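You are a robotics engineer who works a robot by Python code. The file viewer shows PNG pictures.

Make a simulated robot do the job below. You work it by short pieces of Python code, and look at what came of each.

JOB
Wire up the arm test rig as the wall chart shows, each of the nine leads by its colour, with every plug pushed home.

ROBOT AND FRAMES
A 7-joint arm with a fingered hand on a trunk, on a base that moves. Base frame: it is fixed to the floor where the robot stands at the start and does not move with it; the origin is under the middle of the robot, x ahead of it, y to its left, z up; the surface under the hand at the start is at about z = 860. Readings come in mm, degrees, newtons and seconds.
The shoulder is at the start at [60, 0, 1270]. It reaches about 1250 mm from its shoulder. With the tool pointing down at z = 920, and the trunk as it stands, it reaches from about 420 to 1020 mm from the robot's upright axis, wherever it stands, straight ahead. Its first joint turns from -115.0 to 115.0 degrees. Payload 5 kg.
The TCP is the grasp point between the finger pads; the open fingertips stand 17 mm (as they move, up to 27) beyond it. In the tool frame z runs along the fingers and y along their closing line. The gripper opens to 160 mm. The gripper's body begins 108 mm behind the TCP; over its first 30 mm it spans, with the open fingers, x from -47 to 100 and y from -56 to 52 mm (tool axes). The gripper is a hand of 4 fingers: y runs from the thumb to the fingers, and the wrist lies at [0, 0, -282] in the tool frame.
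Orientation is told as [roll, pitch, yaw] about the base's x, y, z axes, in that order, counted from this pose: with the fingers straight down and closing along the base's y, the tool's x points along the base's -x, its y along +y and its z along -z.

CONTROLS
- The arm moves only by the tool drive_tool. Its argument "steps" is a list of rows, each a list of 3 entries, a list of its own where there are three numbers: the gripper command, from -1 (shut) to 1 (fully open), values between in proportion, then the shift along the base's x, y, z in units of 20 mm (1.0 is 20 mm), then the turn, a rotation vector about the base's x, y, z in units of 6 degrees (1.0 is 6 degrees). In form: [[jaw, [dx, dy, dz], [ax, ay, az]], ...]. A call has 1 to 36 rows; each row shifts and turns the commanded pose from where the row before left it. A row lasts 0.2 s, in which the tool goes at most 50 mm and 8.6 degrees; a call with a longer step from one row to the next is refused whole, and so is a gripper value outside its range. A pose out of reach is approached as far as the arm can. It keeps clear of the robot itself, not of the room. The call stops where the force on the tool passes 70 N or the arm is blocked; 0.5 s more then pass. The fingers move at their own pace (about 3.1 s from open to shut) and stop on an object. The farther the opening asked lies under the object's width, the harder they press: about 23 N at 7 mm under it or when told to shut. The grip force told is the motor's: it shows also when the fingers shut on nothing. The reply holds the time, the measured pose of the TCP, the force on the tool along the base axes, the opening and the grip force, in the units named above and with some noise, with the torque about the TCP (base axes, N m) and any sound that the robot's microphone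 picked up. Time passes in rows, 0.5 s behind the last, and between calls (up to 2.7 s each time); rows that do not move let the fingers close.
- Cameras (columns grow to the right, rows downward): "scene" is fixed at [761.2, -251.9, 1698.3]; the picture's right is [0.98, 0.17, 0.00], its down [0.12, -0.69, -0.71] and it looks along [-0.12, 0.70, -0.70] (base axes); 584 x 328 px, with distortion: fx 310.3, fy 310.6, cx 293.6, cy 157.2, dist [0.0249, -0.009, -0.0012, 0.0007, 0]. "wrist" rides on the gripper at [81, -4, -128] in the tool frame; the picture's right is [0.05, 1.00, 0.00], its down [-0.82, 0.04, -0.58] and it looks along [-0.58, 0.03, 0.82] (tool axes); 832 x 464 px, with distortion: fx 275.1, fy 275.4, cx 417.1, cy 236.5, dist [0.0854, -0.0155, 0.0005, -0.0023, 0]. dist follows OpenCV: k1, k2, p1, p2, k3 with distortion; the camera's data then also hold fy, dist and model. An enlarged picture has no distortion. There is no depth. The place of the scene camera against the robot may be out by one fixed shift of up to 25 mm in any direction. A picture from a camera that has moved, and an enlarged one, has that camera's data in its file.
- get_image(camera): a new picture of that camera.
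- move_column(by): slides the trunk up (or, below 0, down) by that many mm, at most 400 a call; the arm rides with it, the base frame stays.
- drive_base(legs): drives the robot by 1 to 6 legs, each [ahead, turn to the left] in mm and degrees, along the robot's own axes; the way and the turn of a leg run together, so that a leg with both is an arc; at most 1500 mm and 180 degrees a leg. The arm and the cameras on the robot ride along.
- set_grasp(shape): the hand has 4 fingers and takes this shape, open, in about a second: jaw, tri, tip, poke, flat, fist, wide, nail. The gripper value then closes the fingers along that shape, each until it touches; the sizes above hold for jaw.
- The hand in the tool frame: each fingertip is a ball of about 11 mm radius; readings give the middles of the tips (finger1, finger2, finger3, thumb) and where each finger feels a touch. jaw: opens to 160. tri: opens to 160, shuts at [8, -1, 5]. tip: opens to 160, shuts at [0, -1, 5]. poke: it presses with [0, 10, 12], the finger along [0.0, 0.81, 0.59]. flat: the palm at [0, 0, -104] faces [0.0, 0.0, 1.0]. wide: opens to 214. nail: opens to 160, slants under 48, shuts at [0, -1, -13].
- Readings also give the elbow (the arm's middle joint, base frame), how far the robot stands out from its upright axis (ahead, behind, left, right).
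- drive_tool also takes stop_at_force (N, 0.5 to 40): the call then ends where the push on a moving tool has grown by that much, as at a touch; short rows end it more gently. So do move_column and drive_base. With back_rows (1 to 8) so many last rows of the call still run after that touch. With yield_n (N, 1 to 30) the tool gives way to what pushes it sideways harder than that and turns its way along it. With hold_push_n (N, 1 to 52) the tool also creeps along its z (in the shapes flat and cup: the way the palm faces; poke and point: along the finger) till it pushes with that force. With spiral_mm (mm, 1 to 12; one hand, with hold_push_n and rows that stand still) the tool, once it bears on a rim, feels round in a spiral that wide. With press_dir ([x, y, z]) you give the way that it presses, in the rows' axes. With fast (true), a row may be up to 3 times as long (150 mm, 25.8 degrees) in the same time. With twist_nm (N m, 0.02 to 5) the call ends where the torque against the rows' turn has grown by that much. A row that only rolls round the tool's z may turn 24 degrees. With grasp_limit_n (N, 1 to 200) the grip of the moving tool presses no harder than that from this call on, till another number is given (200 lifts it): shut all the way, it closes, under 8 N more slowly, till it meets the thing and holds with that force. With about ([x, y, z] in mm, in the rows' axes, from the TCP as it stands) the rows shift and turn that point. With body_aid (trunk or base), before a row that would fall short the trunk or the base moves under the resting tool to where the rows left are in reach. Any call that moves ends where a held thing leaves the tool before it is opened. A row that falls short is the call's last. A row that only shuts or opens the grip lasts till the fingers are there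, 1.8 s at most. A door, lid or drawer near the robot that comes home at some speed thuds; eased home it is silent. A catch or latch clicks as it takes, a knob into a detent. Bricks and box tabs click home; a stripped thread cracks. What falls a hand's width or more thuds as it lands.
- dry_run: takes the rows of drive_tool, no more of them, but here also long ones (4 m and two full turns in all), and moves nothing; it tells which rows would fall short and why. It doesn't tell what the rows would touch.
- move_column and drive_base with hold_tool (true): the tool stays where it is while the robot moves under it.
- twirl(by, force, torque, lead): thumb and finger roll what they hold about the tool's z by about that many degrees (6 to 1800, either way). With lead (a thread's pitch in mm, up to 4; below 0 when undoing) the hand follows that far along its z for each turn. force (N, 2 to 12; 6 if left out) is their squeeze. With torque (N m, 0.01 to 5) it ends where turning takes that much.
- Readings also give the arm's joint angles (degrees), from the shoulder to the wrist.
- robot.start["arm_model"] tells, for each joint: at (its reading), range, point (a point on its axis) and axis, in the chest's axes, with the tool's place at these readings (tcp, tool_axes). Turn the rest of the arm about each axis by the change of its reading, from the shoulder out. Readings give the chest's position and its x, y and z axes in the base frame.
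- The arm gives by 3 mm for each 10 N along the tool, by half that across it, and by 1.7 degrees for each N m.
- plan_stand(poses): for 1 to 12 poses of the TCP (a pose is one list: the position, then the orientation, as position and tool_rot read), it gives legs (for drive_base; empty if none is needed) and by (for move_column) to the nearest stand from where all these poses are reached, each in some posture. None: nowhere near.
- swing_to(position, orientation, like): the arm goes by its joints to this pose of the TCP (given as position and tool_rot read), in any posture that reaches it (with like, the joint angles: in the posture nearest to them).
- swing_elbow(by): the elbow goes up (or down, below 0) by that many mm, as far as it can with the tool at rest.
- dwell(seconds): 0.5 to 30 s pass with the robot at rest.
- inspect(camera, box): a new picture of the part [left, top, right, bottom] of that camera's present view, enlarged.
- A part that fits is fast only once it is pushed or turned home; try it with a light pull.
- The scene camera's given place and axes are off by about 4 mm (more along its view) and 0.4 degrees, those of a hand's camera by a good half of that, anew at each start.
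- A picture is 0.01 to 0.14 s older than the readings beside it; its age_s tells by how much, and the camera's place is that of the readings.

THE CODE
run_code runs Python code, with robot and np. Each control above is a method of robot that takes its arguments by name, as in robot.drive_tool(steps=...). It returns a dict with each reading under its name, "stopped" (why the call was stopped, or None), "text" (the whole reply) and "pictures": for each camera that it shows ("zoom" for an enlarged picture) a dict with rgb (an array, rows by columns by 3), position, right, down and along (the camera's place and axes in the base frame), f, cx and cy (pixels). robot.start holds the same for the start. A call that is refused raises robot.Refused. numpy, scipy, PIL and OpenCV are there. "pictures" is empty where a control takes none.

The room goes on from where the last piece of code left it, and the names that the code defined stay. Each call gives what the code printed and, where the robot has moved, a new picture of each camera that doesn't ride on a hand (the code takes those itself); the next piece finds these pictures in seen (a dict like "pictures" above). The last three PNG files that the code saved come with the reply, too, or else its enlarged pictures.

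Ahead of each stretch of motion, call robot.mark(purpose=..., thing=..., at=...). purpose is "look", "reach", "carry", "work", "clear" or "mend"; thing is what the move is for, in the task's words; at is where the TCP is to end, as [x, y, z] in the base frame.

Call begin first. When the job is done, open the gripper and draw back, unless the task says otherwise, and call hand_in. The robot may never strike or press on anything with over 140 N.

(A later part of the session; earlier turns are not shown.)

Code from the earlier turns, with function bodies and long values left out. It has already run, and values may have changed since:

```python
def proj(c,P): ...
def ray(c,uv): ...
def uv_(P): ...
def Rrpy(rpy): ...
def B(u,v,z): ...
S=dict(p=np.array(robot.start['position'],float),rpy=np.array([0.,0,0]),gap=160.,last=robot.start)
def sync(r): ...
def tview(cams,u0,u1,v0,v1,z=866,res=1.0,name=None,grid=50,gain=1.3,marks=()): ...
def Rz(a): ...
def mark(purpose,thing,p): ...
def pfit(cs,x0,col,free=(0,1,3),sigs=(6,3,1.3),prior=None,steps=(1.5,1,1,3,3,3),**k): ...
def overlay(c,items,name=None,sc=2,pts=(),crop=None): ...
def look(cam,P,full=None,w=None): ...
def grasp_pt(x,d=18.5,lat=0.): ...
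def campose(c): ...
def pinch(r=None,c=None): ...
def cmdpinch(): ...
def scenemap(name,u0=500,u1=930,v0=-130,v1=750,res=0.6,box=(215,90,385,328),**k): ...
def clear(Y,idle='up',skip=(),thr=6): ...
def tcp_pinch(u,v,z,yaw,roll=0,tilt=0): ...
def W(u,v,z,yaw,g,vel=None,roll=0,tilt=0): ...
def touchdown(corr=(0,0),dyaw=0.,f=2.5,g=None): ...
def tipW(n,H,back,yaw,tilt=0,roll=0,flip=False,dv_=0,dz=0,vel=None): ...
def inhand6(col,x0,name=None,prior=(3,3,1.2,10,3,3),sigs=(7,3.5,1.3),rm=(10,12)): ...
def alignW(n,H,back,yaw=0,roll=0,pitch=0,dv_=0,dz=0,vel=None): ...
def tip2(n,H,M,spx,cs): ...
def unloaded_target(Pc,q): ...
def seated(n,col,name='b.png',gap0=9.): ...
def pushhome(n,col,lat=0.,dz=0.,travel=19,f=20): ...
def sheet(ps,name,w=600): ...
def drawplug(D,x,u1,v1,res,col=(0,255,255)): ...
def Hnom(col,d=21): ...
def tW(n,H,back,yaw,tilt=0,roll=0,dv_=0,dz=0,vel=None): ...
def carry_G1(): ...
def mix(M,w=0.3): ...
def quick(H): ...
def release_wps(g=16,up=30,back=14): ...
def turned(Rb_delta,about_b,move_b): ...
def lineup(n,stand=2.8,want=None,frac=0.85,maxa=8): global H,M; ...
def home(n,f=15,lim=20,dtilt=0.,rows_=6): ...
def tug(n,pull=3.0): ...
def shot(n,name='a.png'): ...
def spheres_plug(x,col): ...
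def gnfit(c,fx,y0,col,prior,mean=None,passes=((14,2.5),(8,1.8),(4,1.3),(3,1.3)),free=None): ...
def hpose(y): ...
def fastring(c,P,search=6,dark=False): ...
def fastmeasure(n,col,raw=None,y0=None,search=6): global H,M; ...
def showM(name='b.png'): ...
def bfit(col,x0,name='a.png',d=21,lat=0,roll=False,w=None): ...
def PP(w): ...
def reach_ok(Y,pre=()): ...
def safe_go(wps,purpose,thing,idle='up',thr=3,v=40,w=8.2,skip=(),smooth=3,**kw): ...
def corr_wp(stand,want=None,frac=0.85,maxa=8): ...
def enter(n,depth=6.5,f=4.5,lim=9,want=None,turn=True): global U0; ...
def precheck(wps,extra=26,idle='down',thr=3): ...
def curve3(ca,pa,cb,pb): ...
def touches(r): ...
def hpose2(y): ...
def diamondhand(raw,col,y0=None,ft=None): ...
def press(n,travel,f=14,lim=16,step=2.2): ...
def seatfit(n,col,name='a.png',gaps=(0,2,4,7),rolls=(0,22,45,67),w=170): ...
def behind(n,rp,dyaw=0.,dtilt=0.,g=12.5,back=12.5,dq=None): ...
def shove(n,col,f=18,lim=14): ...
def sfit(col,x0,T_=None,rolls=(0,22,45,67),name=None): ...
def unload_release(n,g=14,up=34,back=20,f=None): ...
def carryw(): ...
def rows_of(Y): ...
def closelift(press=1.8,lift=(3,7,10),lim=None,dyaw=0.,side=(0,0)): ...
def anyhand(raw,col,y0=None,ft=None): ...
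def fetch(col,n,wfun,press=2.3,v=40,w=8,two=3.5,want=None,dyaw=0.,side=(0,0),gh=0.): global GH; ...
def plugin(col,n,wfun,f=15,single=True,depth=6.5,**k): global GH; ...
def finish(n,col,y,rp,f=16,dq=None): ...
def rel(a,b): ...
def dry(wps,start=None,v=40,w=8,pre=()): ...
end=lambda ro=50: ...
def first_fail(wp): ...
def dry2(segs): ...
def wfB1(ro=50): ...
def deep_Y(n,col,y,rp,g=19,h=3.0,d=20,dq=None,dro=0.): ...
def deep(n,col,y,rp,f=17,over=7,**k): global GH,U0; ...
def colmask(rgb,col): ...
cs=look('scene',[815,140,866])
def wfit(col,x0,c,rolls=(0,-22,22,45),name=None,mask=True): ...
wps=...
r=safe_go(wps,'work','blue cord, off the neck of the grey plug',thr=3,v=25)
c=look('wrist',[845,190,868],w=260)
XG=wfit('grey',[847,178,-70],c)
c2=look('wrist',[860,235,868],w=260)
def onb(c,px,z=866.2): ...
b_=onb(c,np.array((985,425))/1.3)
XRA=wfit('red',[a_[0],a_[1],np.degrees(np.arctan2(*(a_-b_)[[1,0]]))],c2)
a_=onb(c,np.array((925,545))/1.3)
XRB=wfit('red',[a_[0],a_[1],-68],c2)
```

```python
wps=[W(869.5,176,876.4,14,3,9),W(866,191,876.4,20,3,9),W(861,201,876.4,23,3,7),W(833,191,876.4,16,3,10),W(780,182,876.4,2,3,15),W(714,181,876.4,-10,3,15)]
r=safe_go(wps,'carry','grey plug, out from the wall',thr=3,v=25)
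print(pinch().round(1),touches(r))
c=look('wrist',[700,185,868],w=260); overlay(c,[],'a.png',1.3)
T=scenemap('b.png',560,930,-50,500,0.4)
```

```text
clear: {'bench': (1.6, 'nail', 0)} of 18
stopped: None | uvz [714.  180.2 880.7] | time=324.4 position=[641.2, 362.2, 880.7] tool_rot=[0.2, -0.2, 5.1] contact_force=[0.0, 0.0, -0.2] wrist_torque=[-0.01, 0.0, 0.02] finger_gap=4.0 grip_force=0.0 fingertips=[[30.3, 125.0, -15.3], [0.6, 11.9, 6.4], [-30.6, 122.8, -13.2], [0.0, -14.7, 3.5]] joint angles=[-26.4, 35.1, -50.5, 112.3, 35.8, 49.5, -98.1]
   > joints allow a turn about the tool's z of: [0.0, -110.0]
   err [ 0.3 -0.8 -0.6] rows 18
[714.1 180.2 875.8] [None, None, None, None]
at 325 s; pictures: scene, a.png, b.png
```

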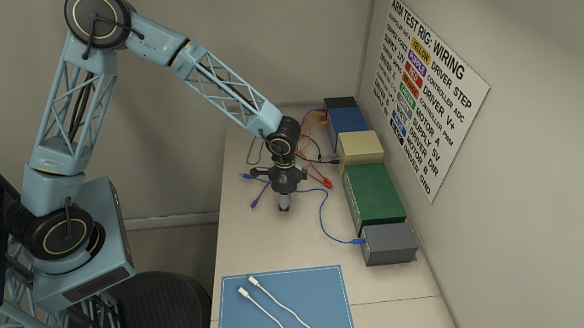

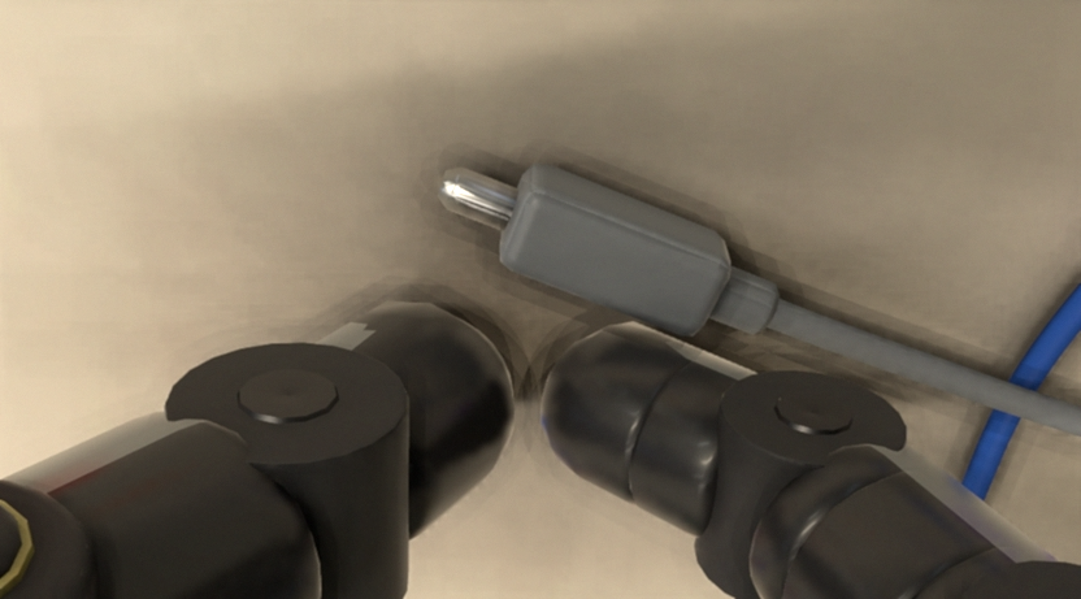

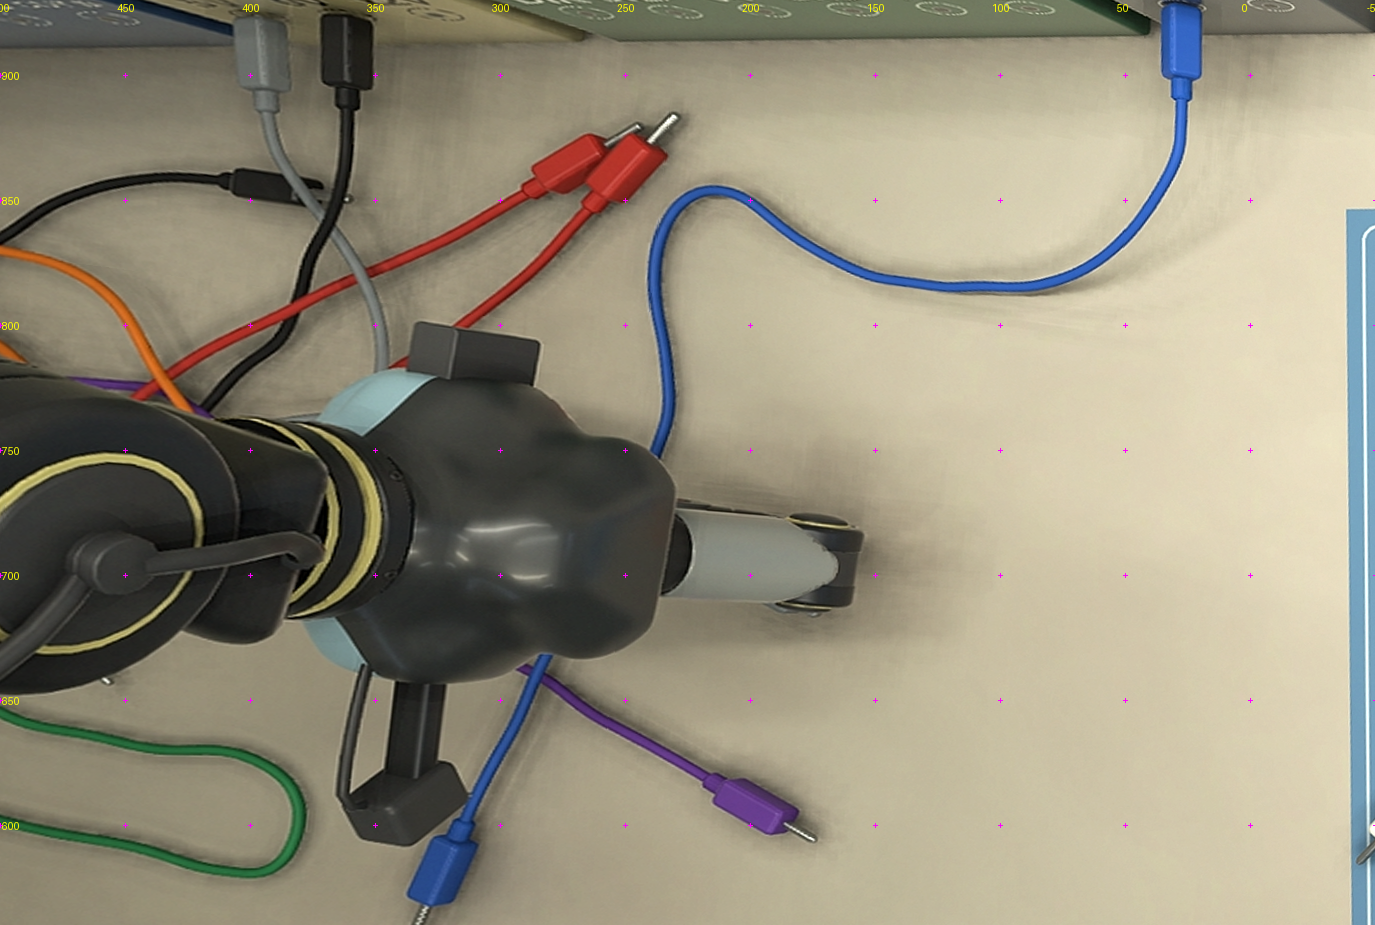

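```python
XG=wfit('grey',[684,180,-118],c)
wps=[W(719,182,884,-8,3,8),W(745,215,905,5,3),W(812,300,903,38,3,roll=4),W(826,308,890,42,3,14,roll=4)]
r=safe_go(wps,'reach','red lead, to draw its plug out from the wall',thr=3,v=35)
print(pinch().round(1))
c=look('wrist',[830,290,868],w=330); overlay(c,[],'a.png',1.4,pts=[(826+10,308-11,860.2),(826-9,308+10,860.2)])
```

```text
wrist fit grey [ 688.3  182.8  866.7 -118.8    0.     4.7] [(0.22, 4), (0.17, -3), (0.24, 5), (0.15, 36)]
clear: {'bench': (3.9, 'nail', 0)} of 11
stopped: None | uvz [826.9 306.6 893.3] | time=327.7 position=[716.7, 513.9, 893.3] tool_rot=[3.8, 0.0, 56.8] contact_force=[-0.4, 0.1, -0.3] wrist_torque=[0.04, 0.01, 0.01] finger_gap=4.0 grip_force=0.0 fingertips=[[30.3, 125.0, -15.3], [0.6, 11.9, 6.4], [-30.6, 122.8, -13.2], [0.0, -14.7, 3.5]] joint angles=[-15.3, 42.9, -33.2, 86.3, 29.2, 61.1, -132.7]
   > joints allow a turn about the tool's z of: [100.0, -70.0]
   err [ 1.  -1.  -1.6] rows 11
[826.7 306.8 888.4]
at 328 s; pictures: scene, a.png
```

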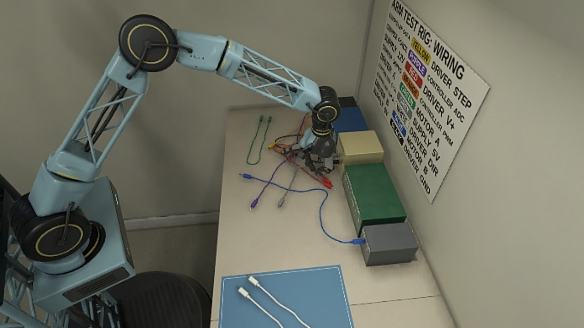

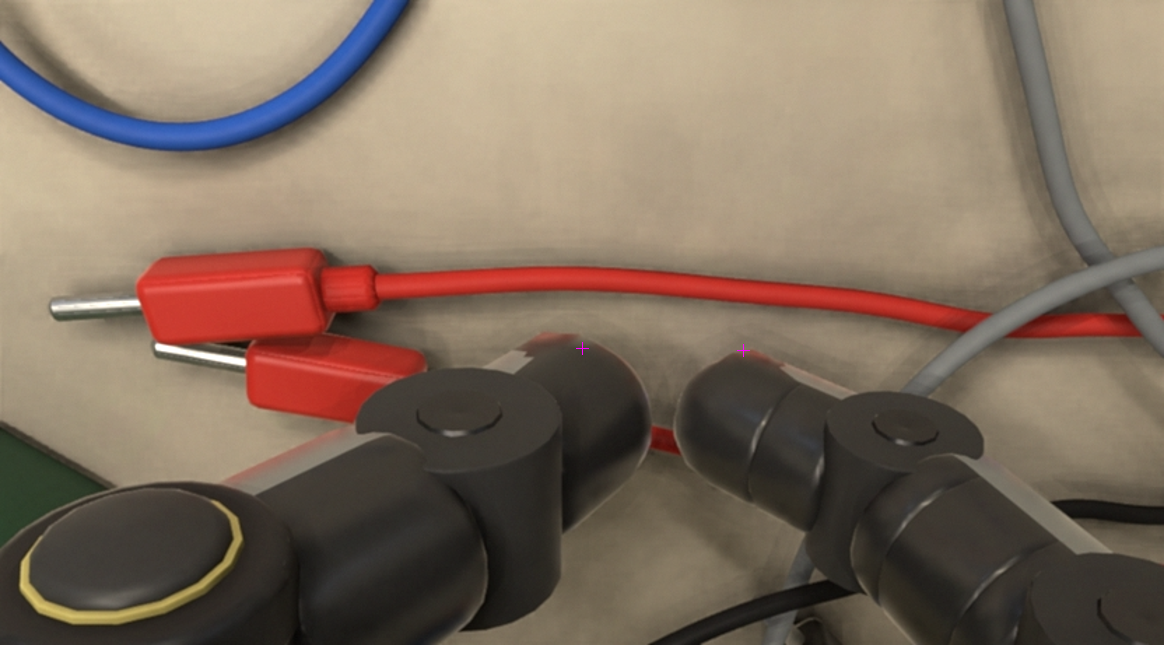

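```python
wps=[W(826,306,877.6,42,3,7,roll=3),W(805,294,877.2,38,3,12,roll=2),W(768,278,876.8,28,3,14,roll=2)]
r=safe_go(wps,'carry','red plug, out from the wall',thr=3,v=35)
print(pinch().round(1),touches(r))
c=look('wrist',[820,265,868],w=330); overlay(c,[],'a.png',1.4)
T=scenemap('b.png',560,930,-50,500,0.4)
```

```text
clear: {'bench': (1.7, 'nail', 8)} of 9
stopped: None | uvz [769.7 275.3 881.8] | time=329.8 position=[669.8, 468.7, 881.8] tool_rot=[2.3, 0.0, 43.0] contact_force=[1.0, 1.1, 3.1] wrist_torque=[-0.04, -0.05, 0.06] finger_gap=2.5 grip_force=0.1 fingertips=[[30.3, 125.0, -15.3], [0.6, 11.9, 6.4], [-30.6, 122.8, -13.2], [0.0, -14.7, 3.5]] joint angles=[-21.2, 38.3, -38.6, 99.3, 31.5, 53.9, -123.6]
   > joints allow a turn about the tool's z of: [40.0, -80.0]
   err [ 2.3 -2.   0.1] rows 9
[769.6 275.5 876.9] [None, None, None, None]
at 330 s; pictures: scene, a.png, b.png
```

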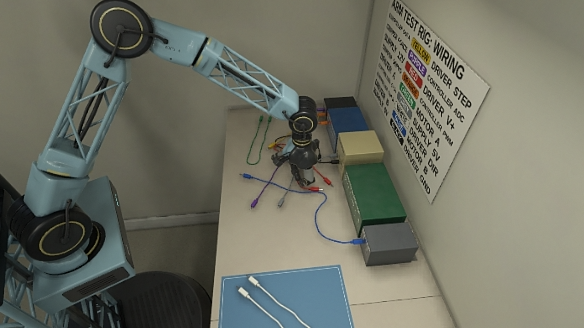

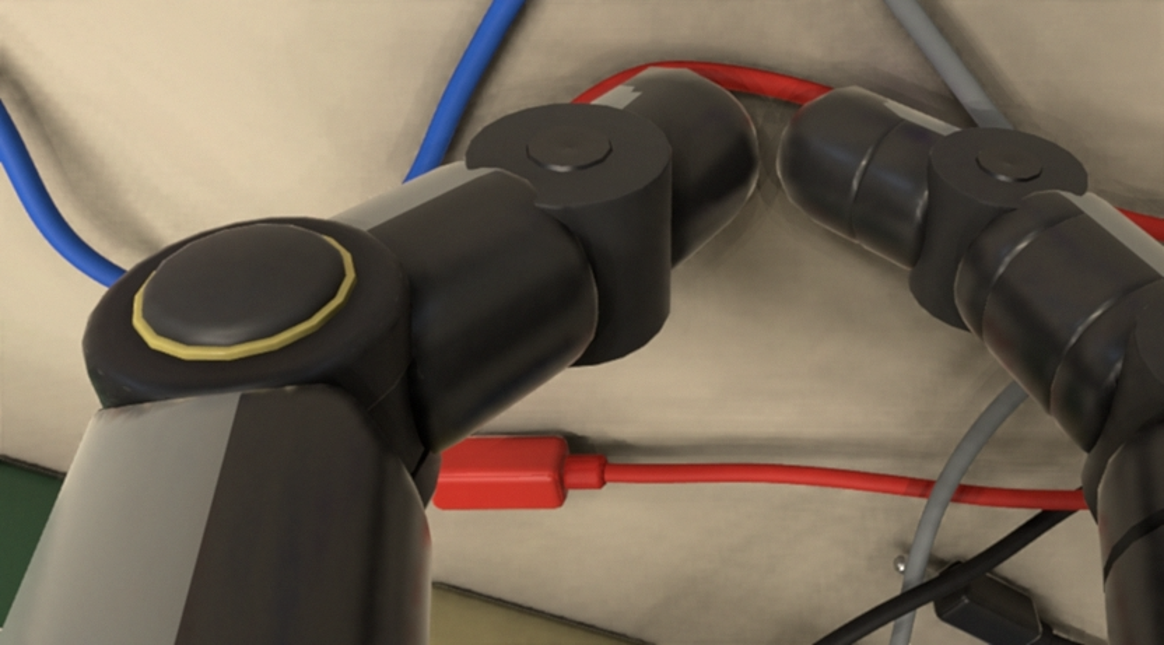

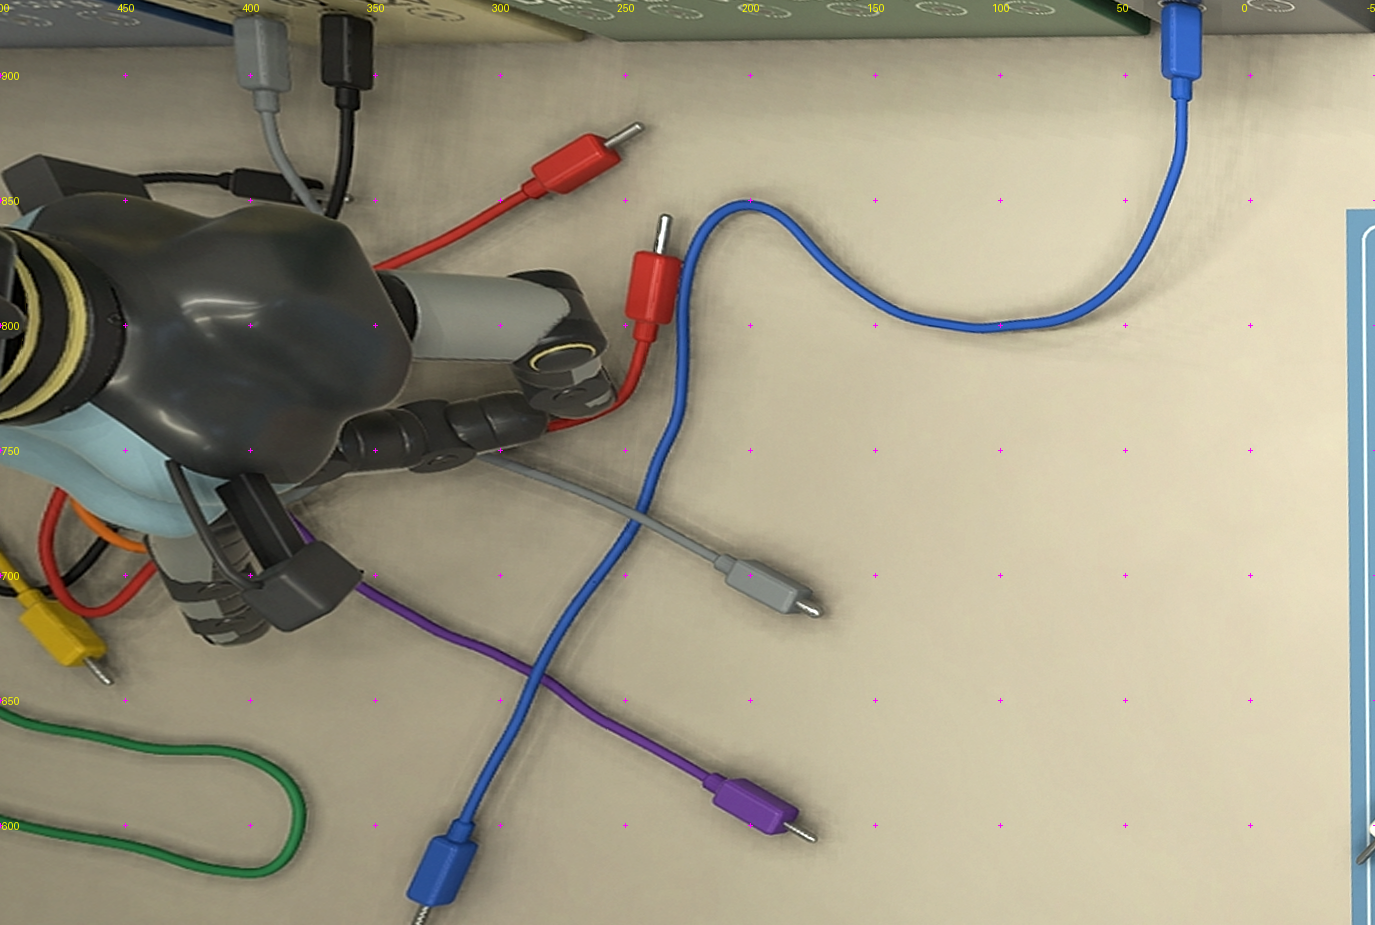

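```python
wps=[W(748,244,877.2,25,3,11,roll=2),W(752,247,890,26,3,9,roll=2),W(790,275,905,32,3,roll=3),W(850,302,903,38,3,roll=3),W(857,303,891,40,3,12,roll=3)]
r=safe_go(wps,'carry','red plug, out from the wall',thr=3,v=35)
print(pinch().round(1),touches(r))
c=look('wrist',[830,265,868],w=400); overlay(c,[],'a.png',1.4,pts=[(857+10,303-11.5,860.2),(857-9,303+10,860.2)])
T=scenemap('b.png',560,930,-50,500,0.4)
```

```text
clear: {'driver': (4.4, 'thumb', 11), 'supply': (6.7, 'thumb', 11), 'bench': (1.8, 'nail', 0)} of 12
stopped: None | uvz [857.2 300.1 891.8] | time=332.8 position=[747.6, 515.6, 891.8] tool_rot=[3.3, 0.0, 54.9] contact_force=[0.9, -0.3, 0.5] wrist_torque=[0.04, 0.02, 0.04] finger_gap=3.1 grip_force=0.0 fingertips=[[30.3, 125.0, -15.3], [0.6, 11.9, 6.4], [-30.6, 122.8, -13.2], [0.2, -15.7, 4.8]] joint angles=[-14.2, 45.9, -34.9, 81.6, 30.7, 63.4, -131.8]
   > joints allow a turn about the tool's z of: [140.0, -70.0]
   err [ 0.7 -2.7 -4.1] rows 12
[857.  300.3 886.9] [None, None, None, None]
at 333 s; pictures: scene, a.png, b.png
```

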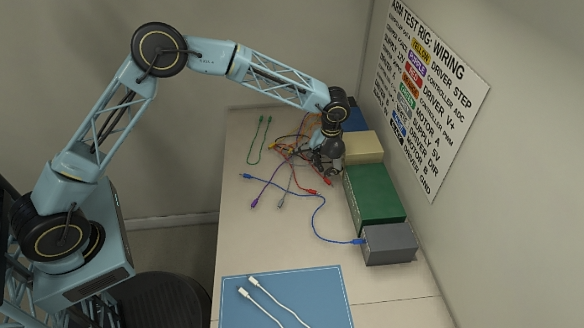

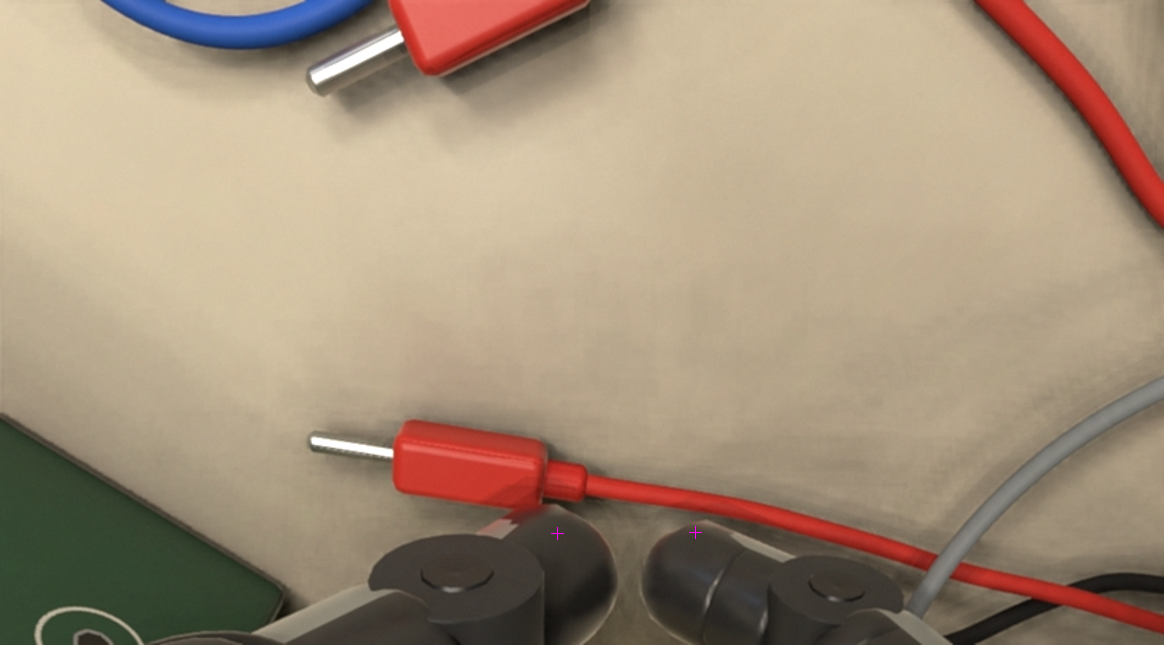

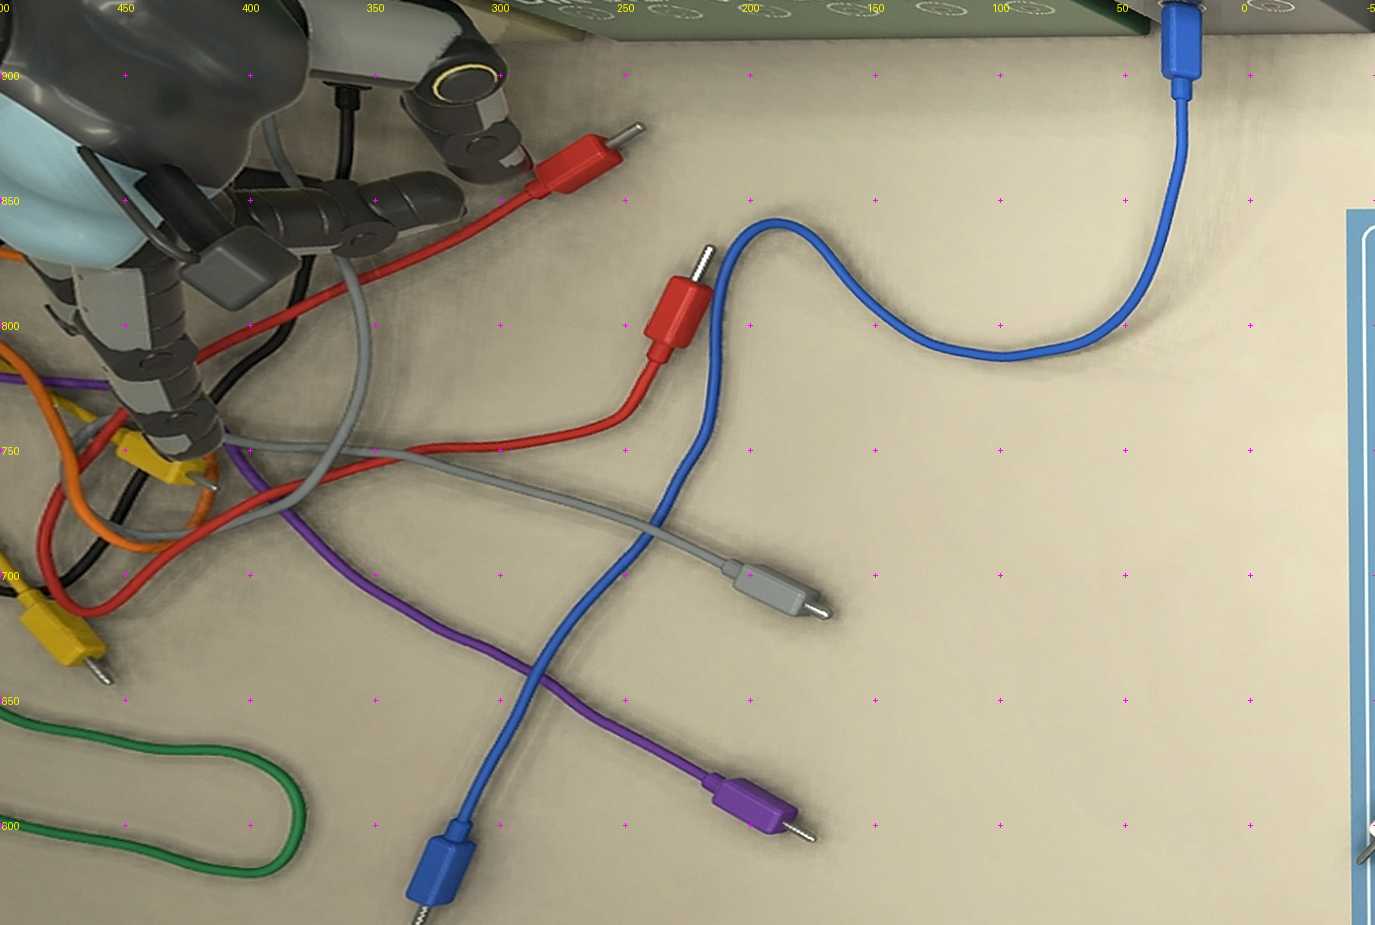

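```python
sync(S['last'])
wps=[W(859,304,875.8,40,3,6,roll=2),W(835,303,875.8,36,3,10,roll=2),W(740,311,875.6,24,3,15,roll=2),W(745,314,889,22,3,9,roll=2),W(775,265,915,-8,12,22),W(790,238,905,-20,15,14)]
r=safe_go(wps,'carry','red plug, out from the wall',thr=2,v=35)
print(pinch().round(1),touches(r))
c=look('wrist',[790,255,868],w=400); overlay(c,[],'a.png',1.4)
T=scenemap('b.png',560,930,-50,500,0.4)
```

```text
clear: {'driver': (3.8, 'thumb', 1), 'supply': (6.5, 'thumb', 1), 'bench': (0.5, 'nail', 10)} of 21
stopped: None | uvz [790.2 239.5 914.2] | time=337.6 position=[699.0, 439.5, 914.2] tool_rot=[-0.2, 0.5, -4.4] contact_force=[-0.3, -0.6, 0.0] wrist_torque=[0.02, 0.0, 0.03] finger_gap=14.4 grip_force=0.1 fingertips=[[30.3, 125.0, -15.3], [0.5, 18.0, 5.7], [-30.6, 122.8, -13.2], [-0.2, -19.6, 3.6]] joint angles=[-24.7, 40.9, -49.2, 96.4, 35.0, 59.8, -81.3]
   > joints allow a turn about the tool's z of: [10.0, -130.0]
   err [-0.2  1.5  4.3] rows 21
[790.2 239.5 909.3] [None, None, None, None]
at 338 s; pictures: scene, a.png, b.png
```

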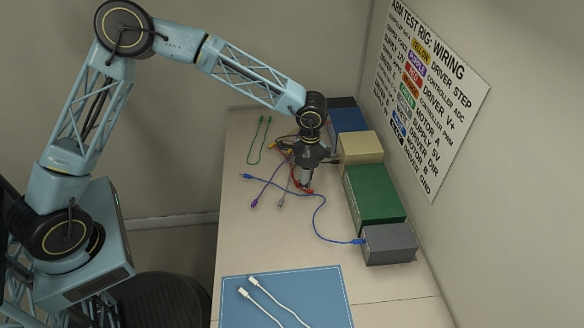

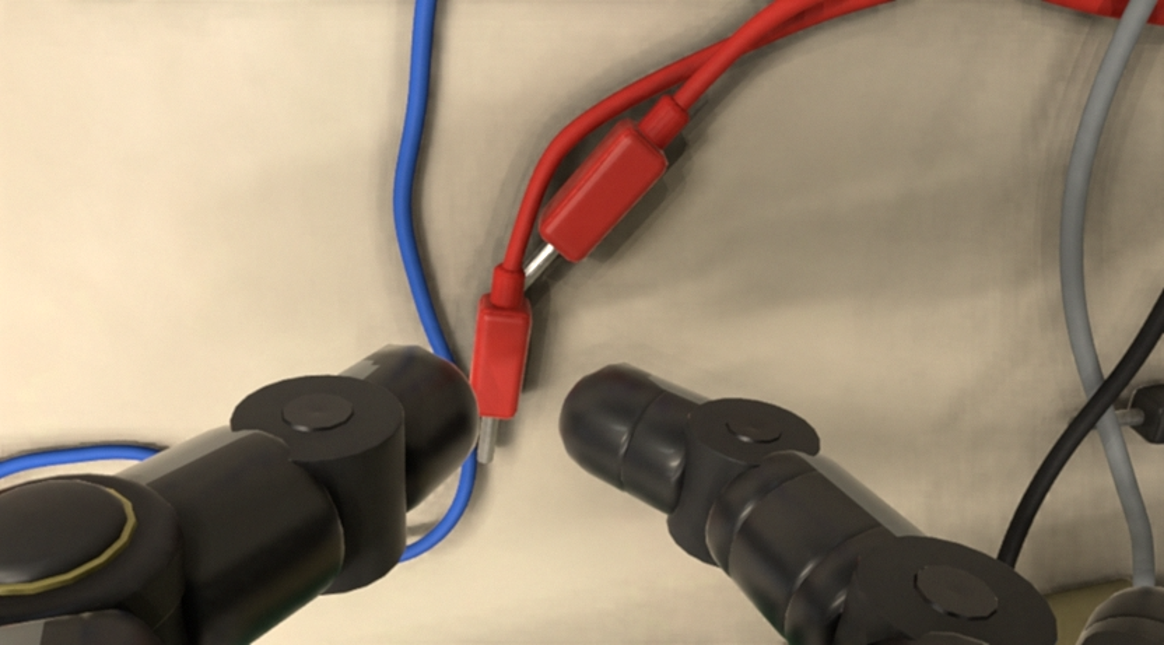

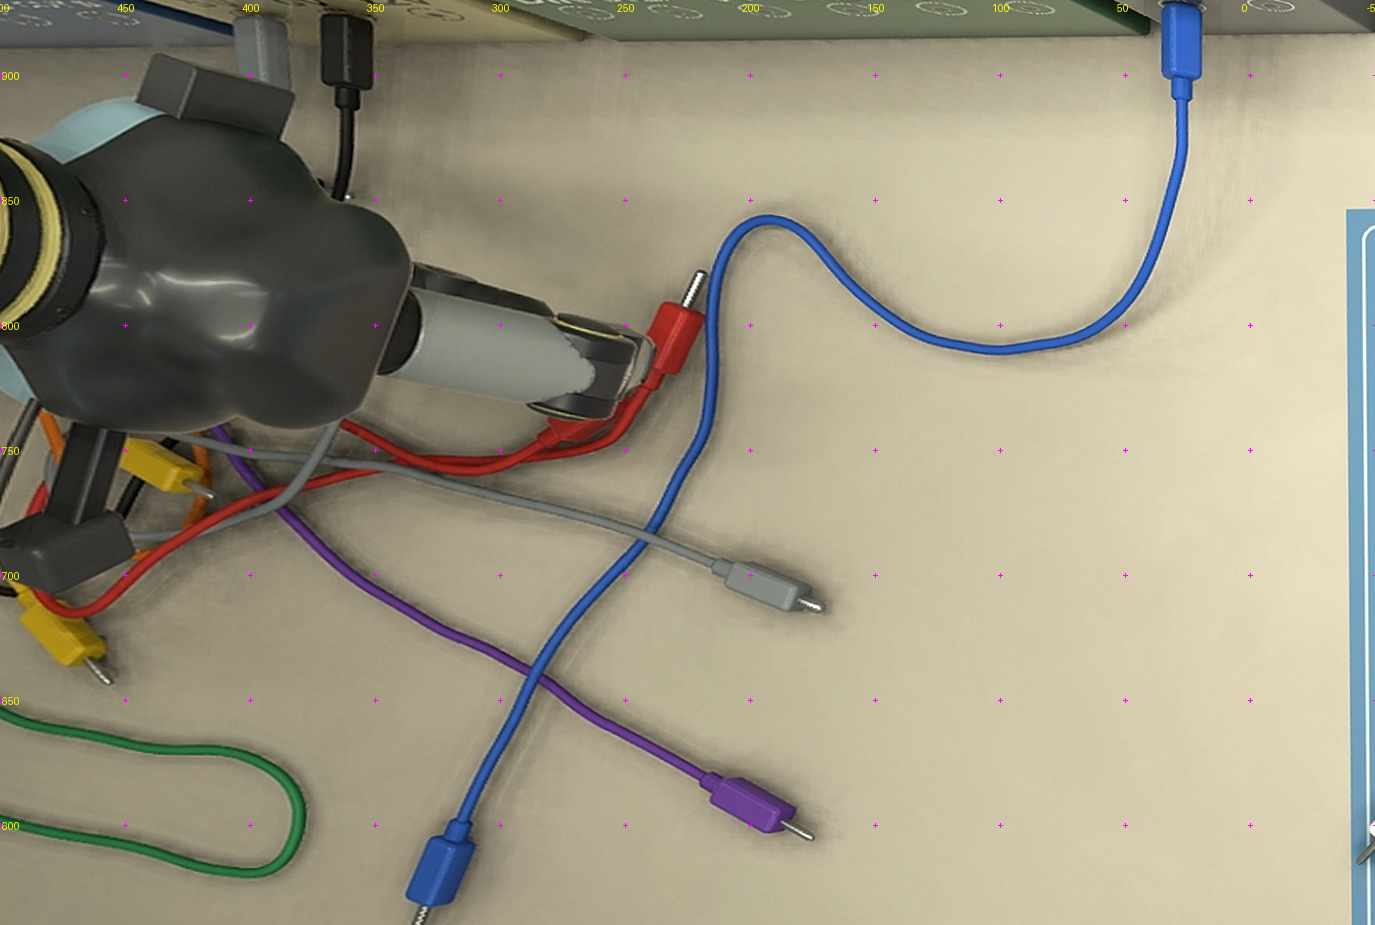

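```python
c=look('wrist',[778,245,868],w=190)
XRA=wfit('red',[807.5,223.5,-25],c); XRB=wfit('red',[771,257,-57],c)
def plugpts(x,d=21): 
    R=Rz(x[3]); g_=np.r_[grasp_pt(x,d),860.2]; return [g_+R@np.array([0,20,0]),g_+R@np.array([0,-21.5,0])]
overlay(c,[(XRA,'red'),(XRB,'red')],'a.png',1.4,pts=plugpts(XRA)+plugpts(XRB))
tview([c],720,840,170,320,862,0.15,'b.png',grid=10,marks=[(p[0],p[1],5) for p in plugpts(XRA)+plugpts(XRB)])
```

```text
wrist fit red [ 8.068e+02  2.274e+02  8.662e+02 -2.480e+01  0.000e+00  2.000e-01] [(0.49, -1), (0.47, 1), (0.51, 0), (0.24, -38)]
wrist fit red [774.2 245.2 866.6 -63.6   0.    3.9] [(0.18, 4), (0.18, 3), (0.17, 19), (0.14, 30)]
at 338 s; pictures: a.png, b.png
```

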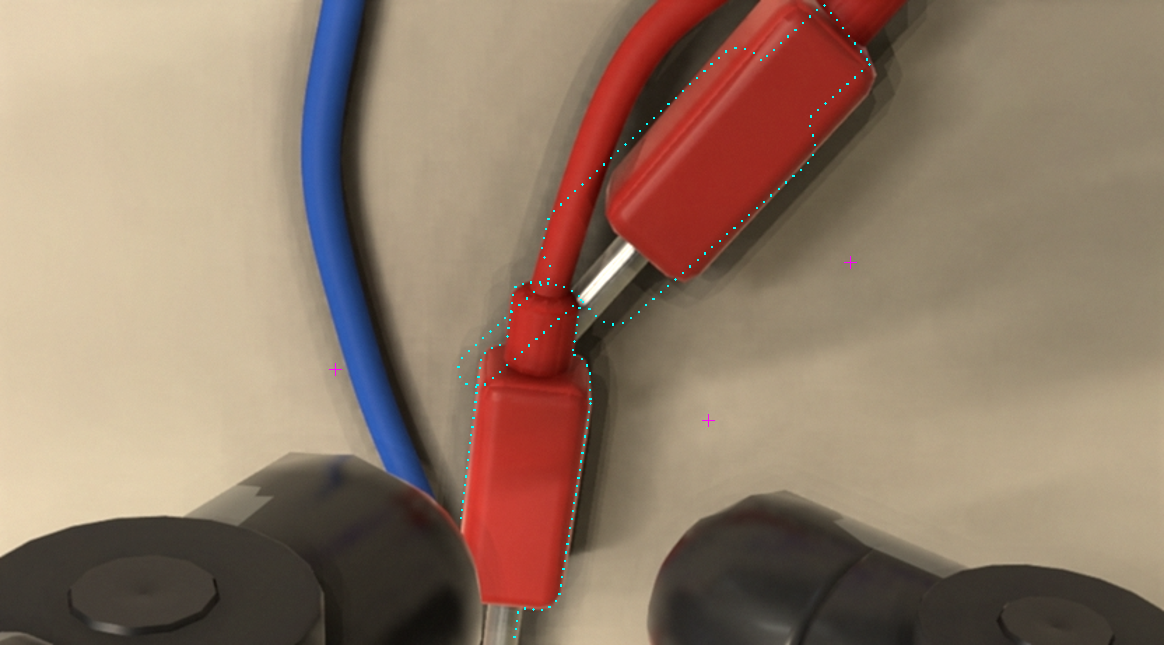

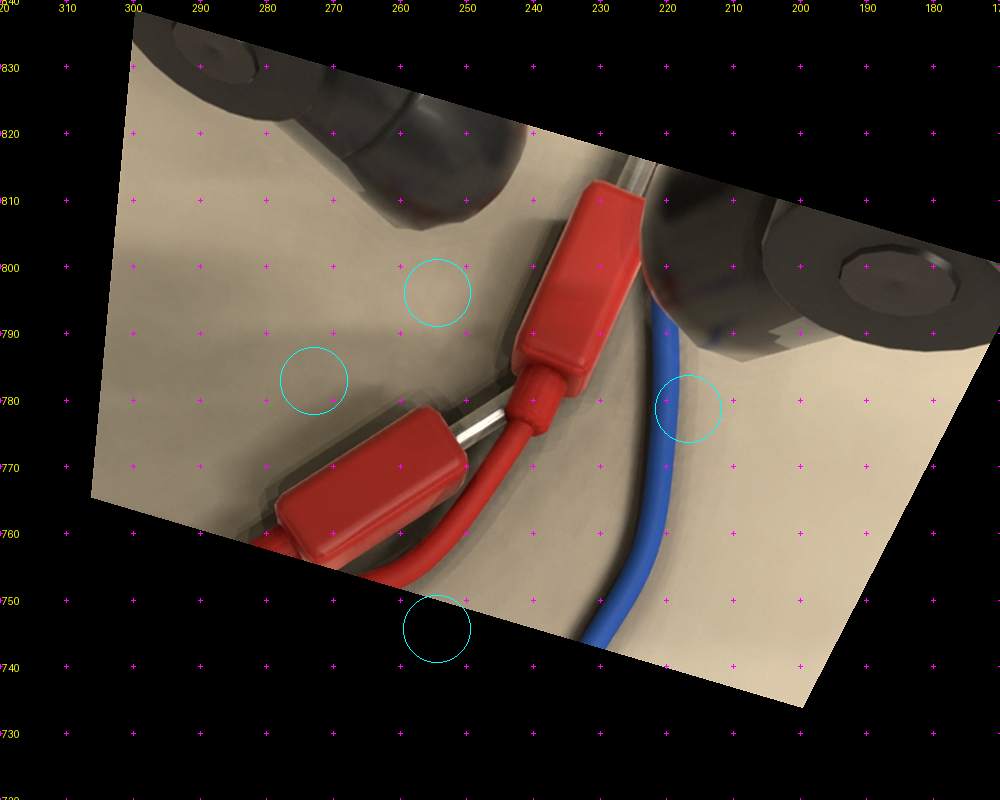

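```python
sync(S['last'])
def WN(u,v,z,yaw,g,vel=None,roll=0,tilt=0,who='thumb'):
    """waypoint by the tip of the thumb's (or finger's) nail"""
    p,q=tcp_pinch(0,0,0,yaw,roll,tilt); R=Rrpy(q); gg=max(g,4)/2
    nl=np.array([0,-gg-13.9,18.9]) if who=='thumb' else np.array([0,gg+12,18.5])
    p=B(u,v,z)-R@nl
    return (p,q,g) if vel is None else (p,q,g,vel)
gp=grasp_pt(XRA,21.5)
wps=[WN(772,230,878,-22,15,14,roll=18),WN(772,230.5,861.8,-22,15,6,roll=18),WN(771,206,861.6,-22,15,8,roll=14),WN(774,211,876,-24,15,8,roll=8),W(gp[0],gp[1],891,XRA[3],15,8)]
r=safe_go(wps,'reach','red plug, past the blue cord',thr=3,v=25,w=6)
print(pinch().round(1),touches(r))
x,off,dy,c=bfit('red',XRA,w=190,roll=True)
```

```text
clear: {'bench': (0.9, 'nail', 7)} of 14
stopped: None | uvz [788.4 236.  893.1] | time=341.1 position=[698.2, 435.7, 893.1] tool_rot=[-0.1, -0.7, -9.5] contact_force=[-0.8, -0.2, 1.2] wrist_torque=[0.08, -0.07, 0.02] finger_gap=15.1 grip_force=0.1 fingertips=[[30.3, 125.0, -15.3], [0.5, 18.0, 5.7], [-29.5, 123.7, -14.2], [-0.2, -19.6, 3.6]] joint angles=[-26.0, 42.1, -50.5, 98.7, 37.6, 57.2, -78.4]
   > joints allow a turn about the tool's z of: [10.0, -130.0]
   err [ 1.3 -0.1 -2.8] rows 14
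[788.5 236.  888.2] [None, None, None, None]
bench fit red [802.9 218.4 865.7 -37.2  -0.    5.3] good 0.54 off [ 0.1 -5.7] = ahead/left [ 3.6 -4.5] dyaw -12.3 pinch [786.  236.9 889.7]
at 341 s; pictures: scene, a.png
```

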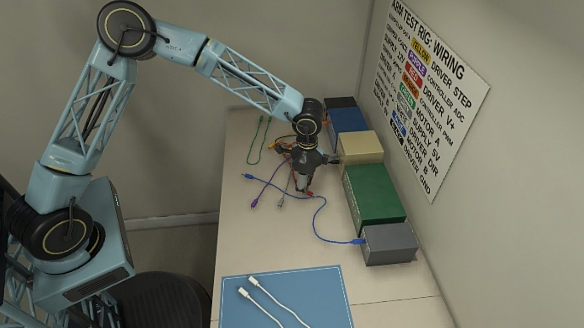

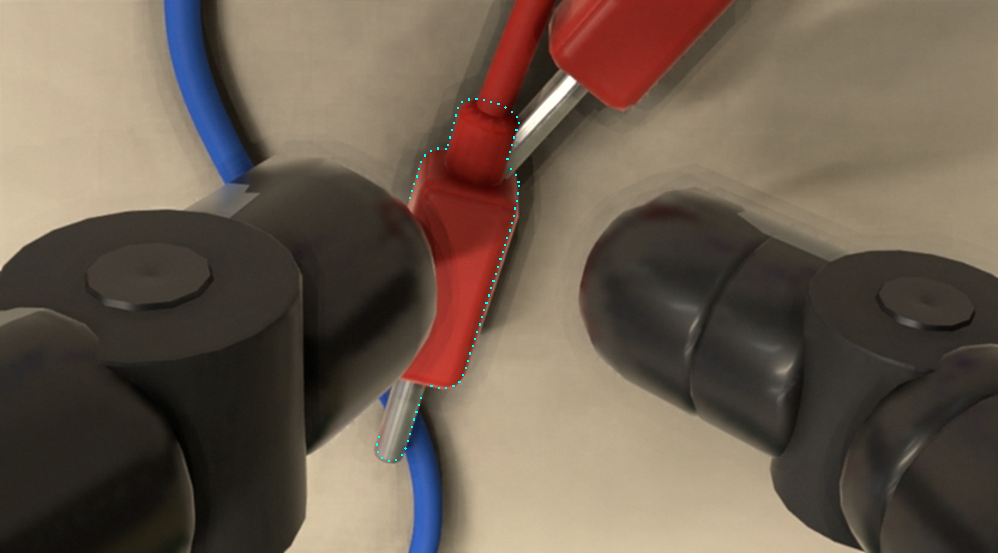

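```python
x,off,dy,c=bfit('red',x,w=230,roll=True,d=21.5)
tview([c],740,840,170,300,862,0.15,'b.png',grid=10,marks=[(p[0],p[1],4) for p in plugpts(x,21.5)])
T=scenemap('c.png',700,880,100,380,0.25); print(cmdpinch().round(1))
```

```text
bench fit red [802.8 218.3 865.7 -37.4   0.    4.4] good 0.55 off [-0.3 -5.5] = ahead/left [ 3.1 -4.5] dyaw -12.5 pinch [786.  236.9 889.7]
[787.2 236.4 891. ]
at 341 s; pictures: a.png, b.png, c.png
```

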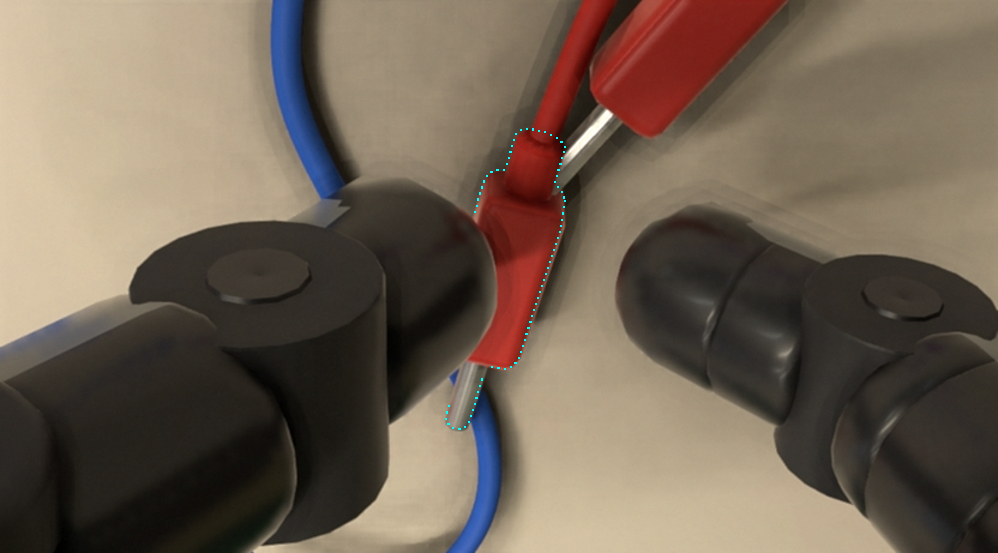

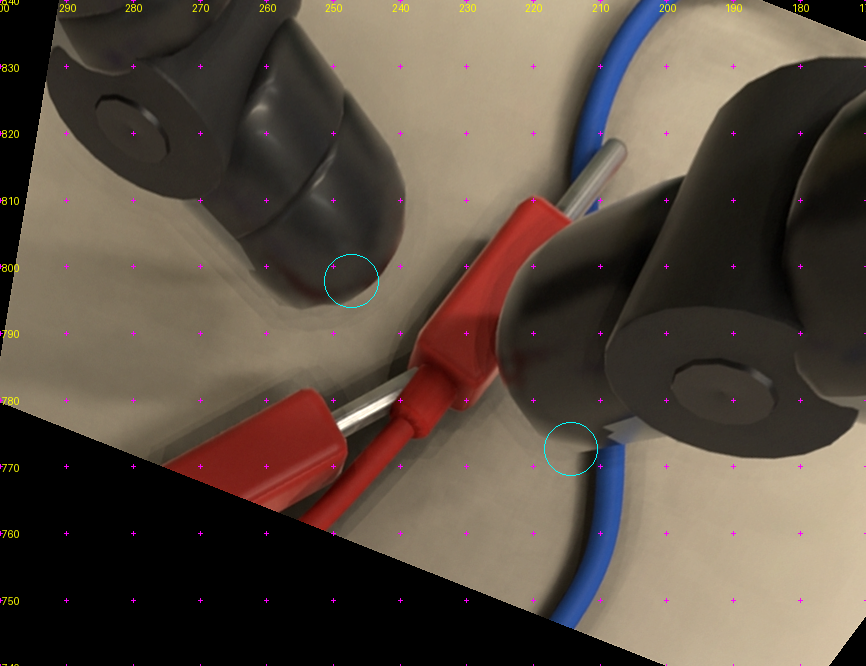

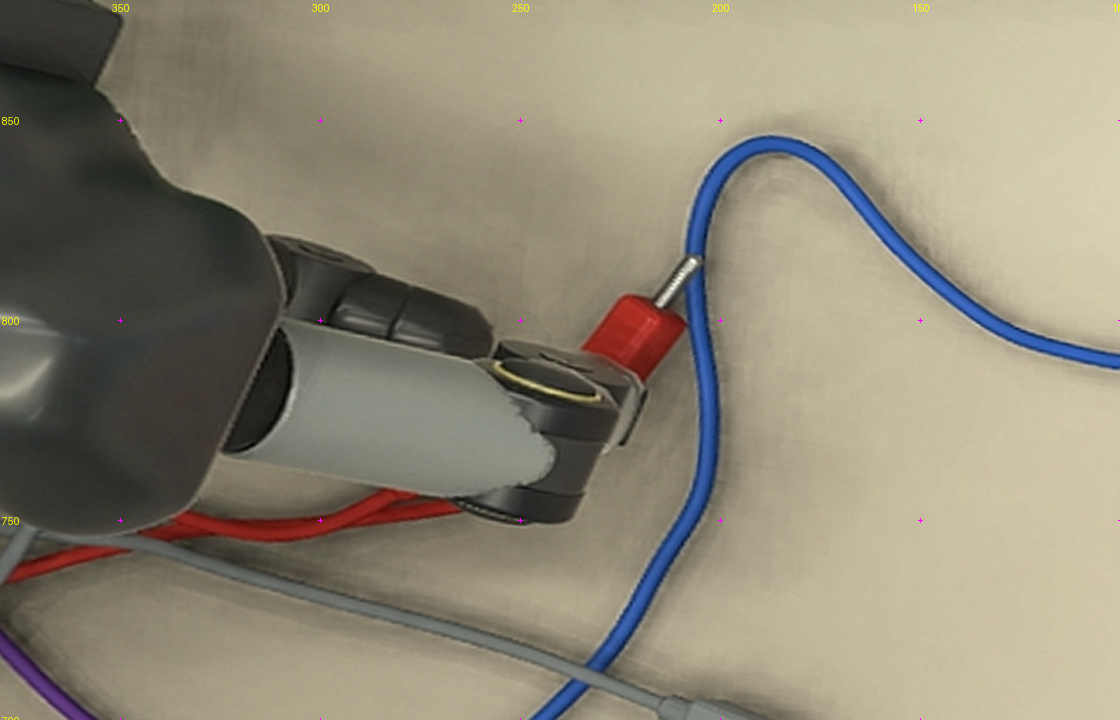

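```python
mark('reach','red plug',B(*grasp_pt(x,21.5),879))
S['p']=S['p']+0; r=touchdown(off,dy,g=15); print(pinch().round(1),touches(r))
x,off,dy,c=bfit('red',x,d=21.5,roll=True)
H=Hnom('red',21.5)
def wfRA(): return [W(789,233,945,-32,0,vel=22),W(838,275,945,0,0,roll=5),tW('12V',H,10,6,tilt=2,roll=6,dz=10,vel=22),tW('12V',H,9,6,tilt=2,roll=6,vel=8)]
print(precheck(wfRA(),extra=15))
p,q,_=tW('12V',H,-5.5,6,tilt=2,roll=6); clear([np.r_[p,q,12]],'down',thr=12)
```

```text
stopped: stopped in row 2: the force on the tool changed by as much as was asked; the commanded pose now lies on the row's line, as far along as the tool got | uvz [785.9 234.7 892.3] | time=342.0 position=[696.1, 433.8, 892.3] tool_rot=[0.4, -0.7, -10.7] contact_force=[0.1, -0.1, 0.7] wrist_torque=[0.03, 0.0, 0.03] finger_gap=15.1 grip_force=0.1 fingertips=[[30.3, 125.0, -15.3], [0.5, 18.0, 5.7], [-29.8, 124.7, -14.8], [-0.2, -19.6, 3.6]] joint angles=[-25.7, 41.8, -50.1, 99.0, 37.6, 56.6, -77.5]
   > joints allow a turn about the tool's z of: [10.0, -130.0]
   > stopped in row 2: the force on the tool changed by as much as was asked; the commanded pose now lies on the row's line, as far along as the tool got
   err [0. 0. 0.] rows 6
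[786.  234.7 887.4] [None, None, None, None]
bench fit red [ 8.039e+02  2.173e+02  8.652e+02 -3.690e+01 -1.000e-01  4.300e+00] good 0.52 off [-0.3 -4.5] = ahead/left [ 2.5 -3.8] dyaw -10.8 pinch [787.  234.7 887.9]
clear: {'plug 5V': (9.5, 'idle', 11)} of 12
13 rows
True
clear: {'driver': (11.0, 'thumb', 0), 'supply': (-1.8, 'idle', 0), 'controller': (3.5, 'idle', 0), 'plug 5V': (9.5, 'idle', 0), 'plug 0V': (6.3, 'finger', 0)} of 1
at 342 s; pictures: scene, a.png
```

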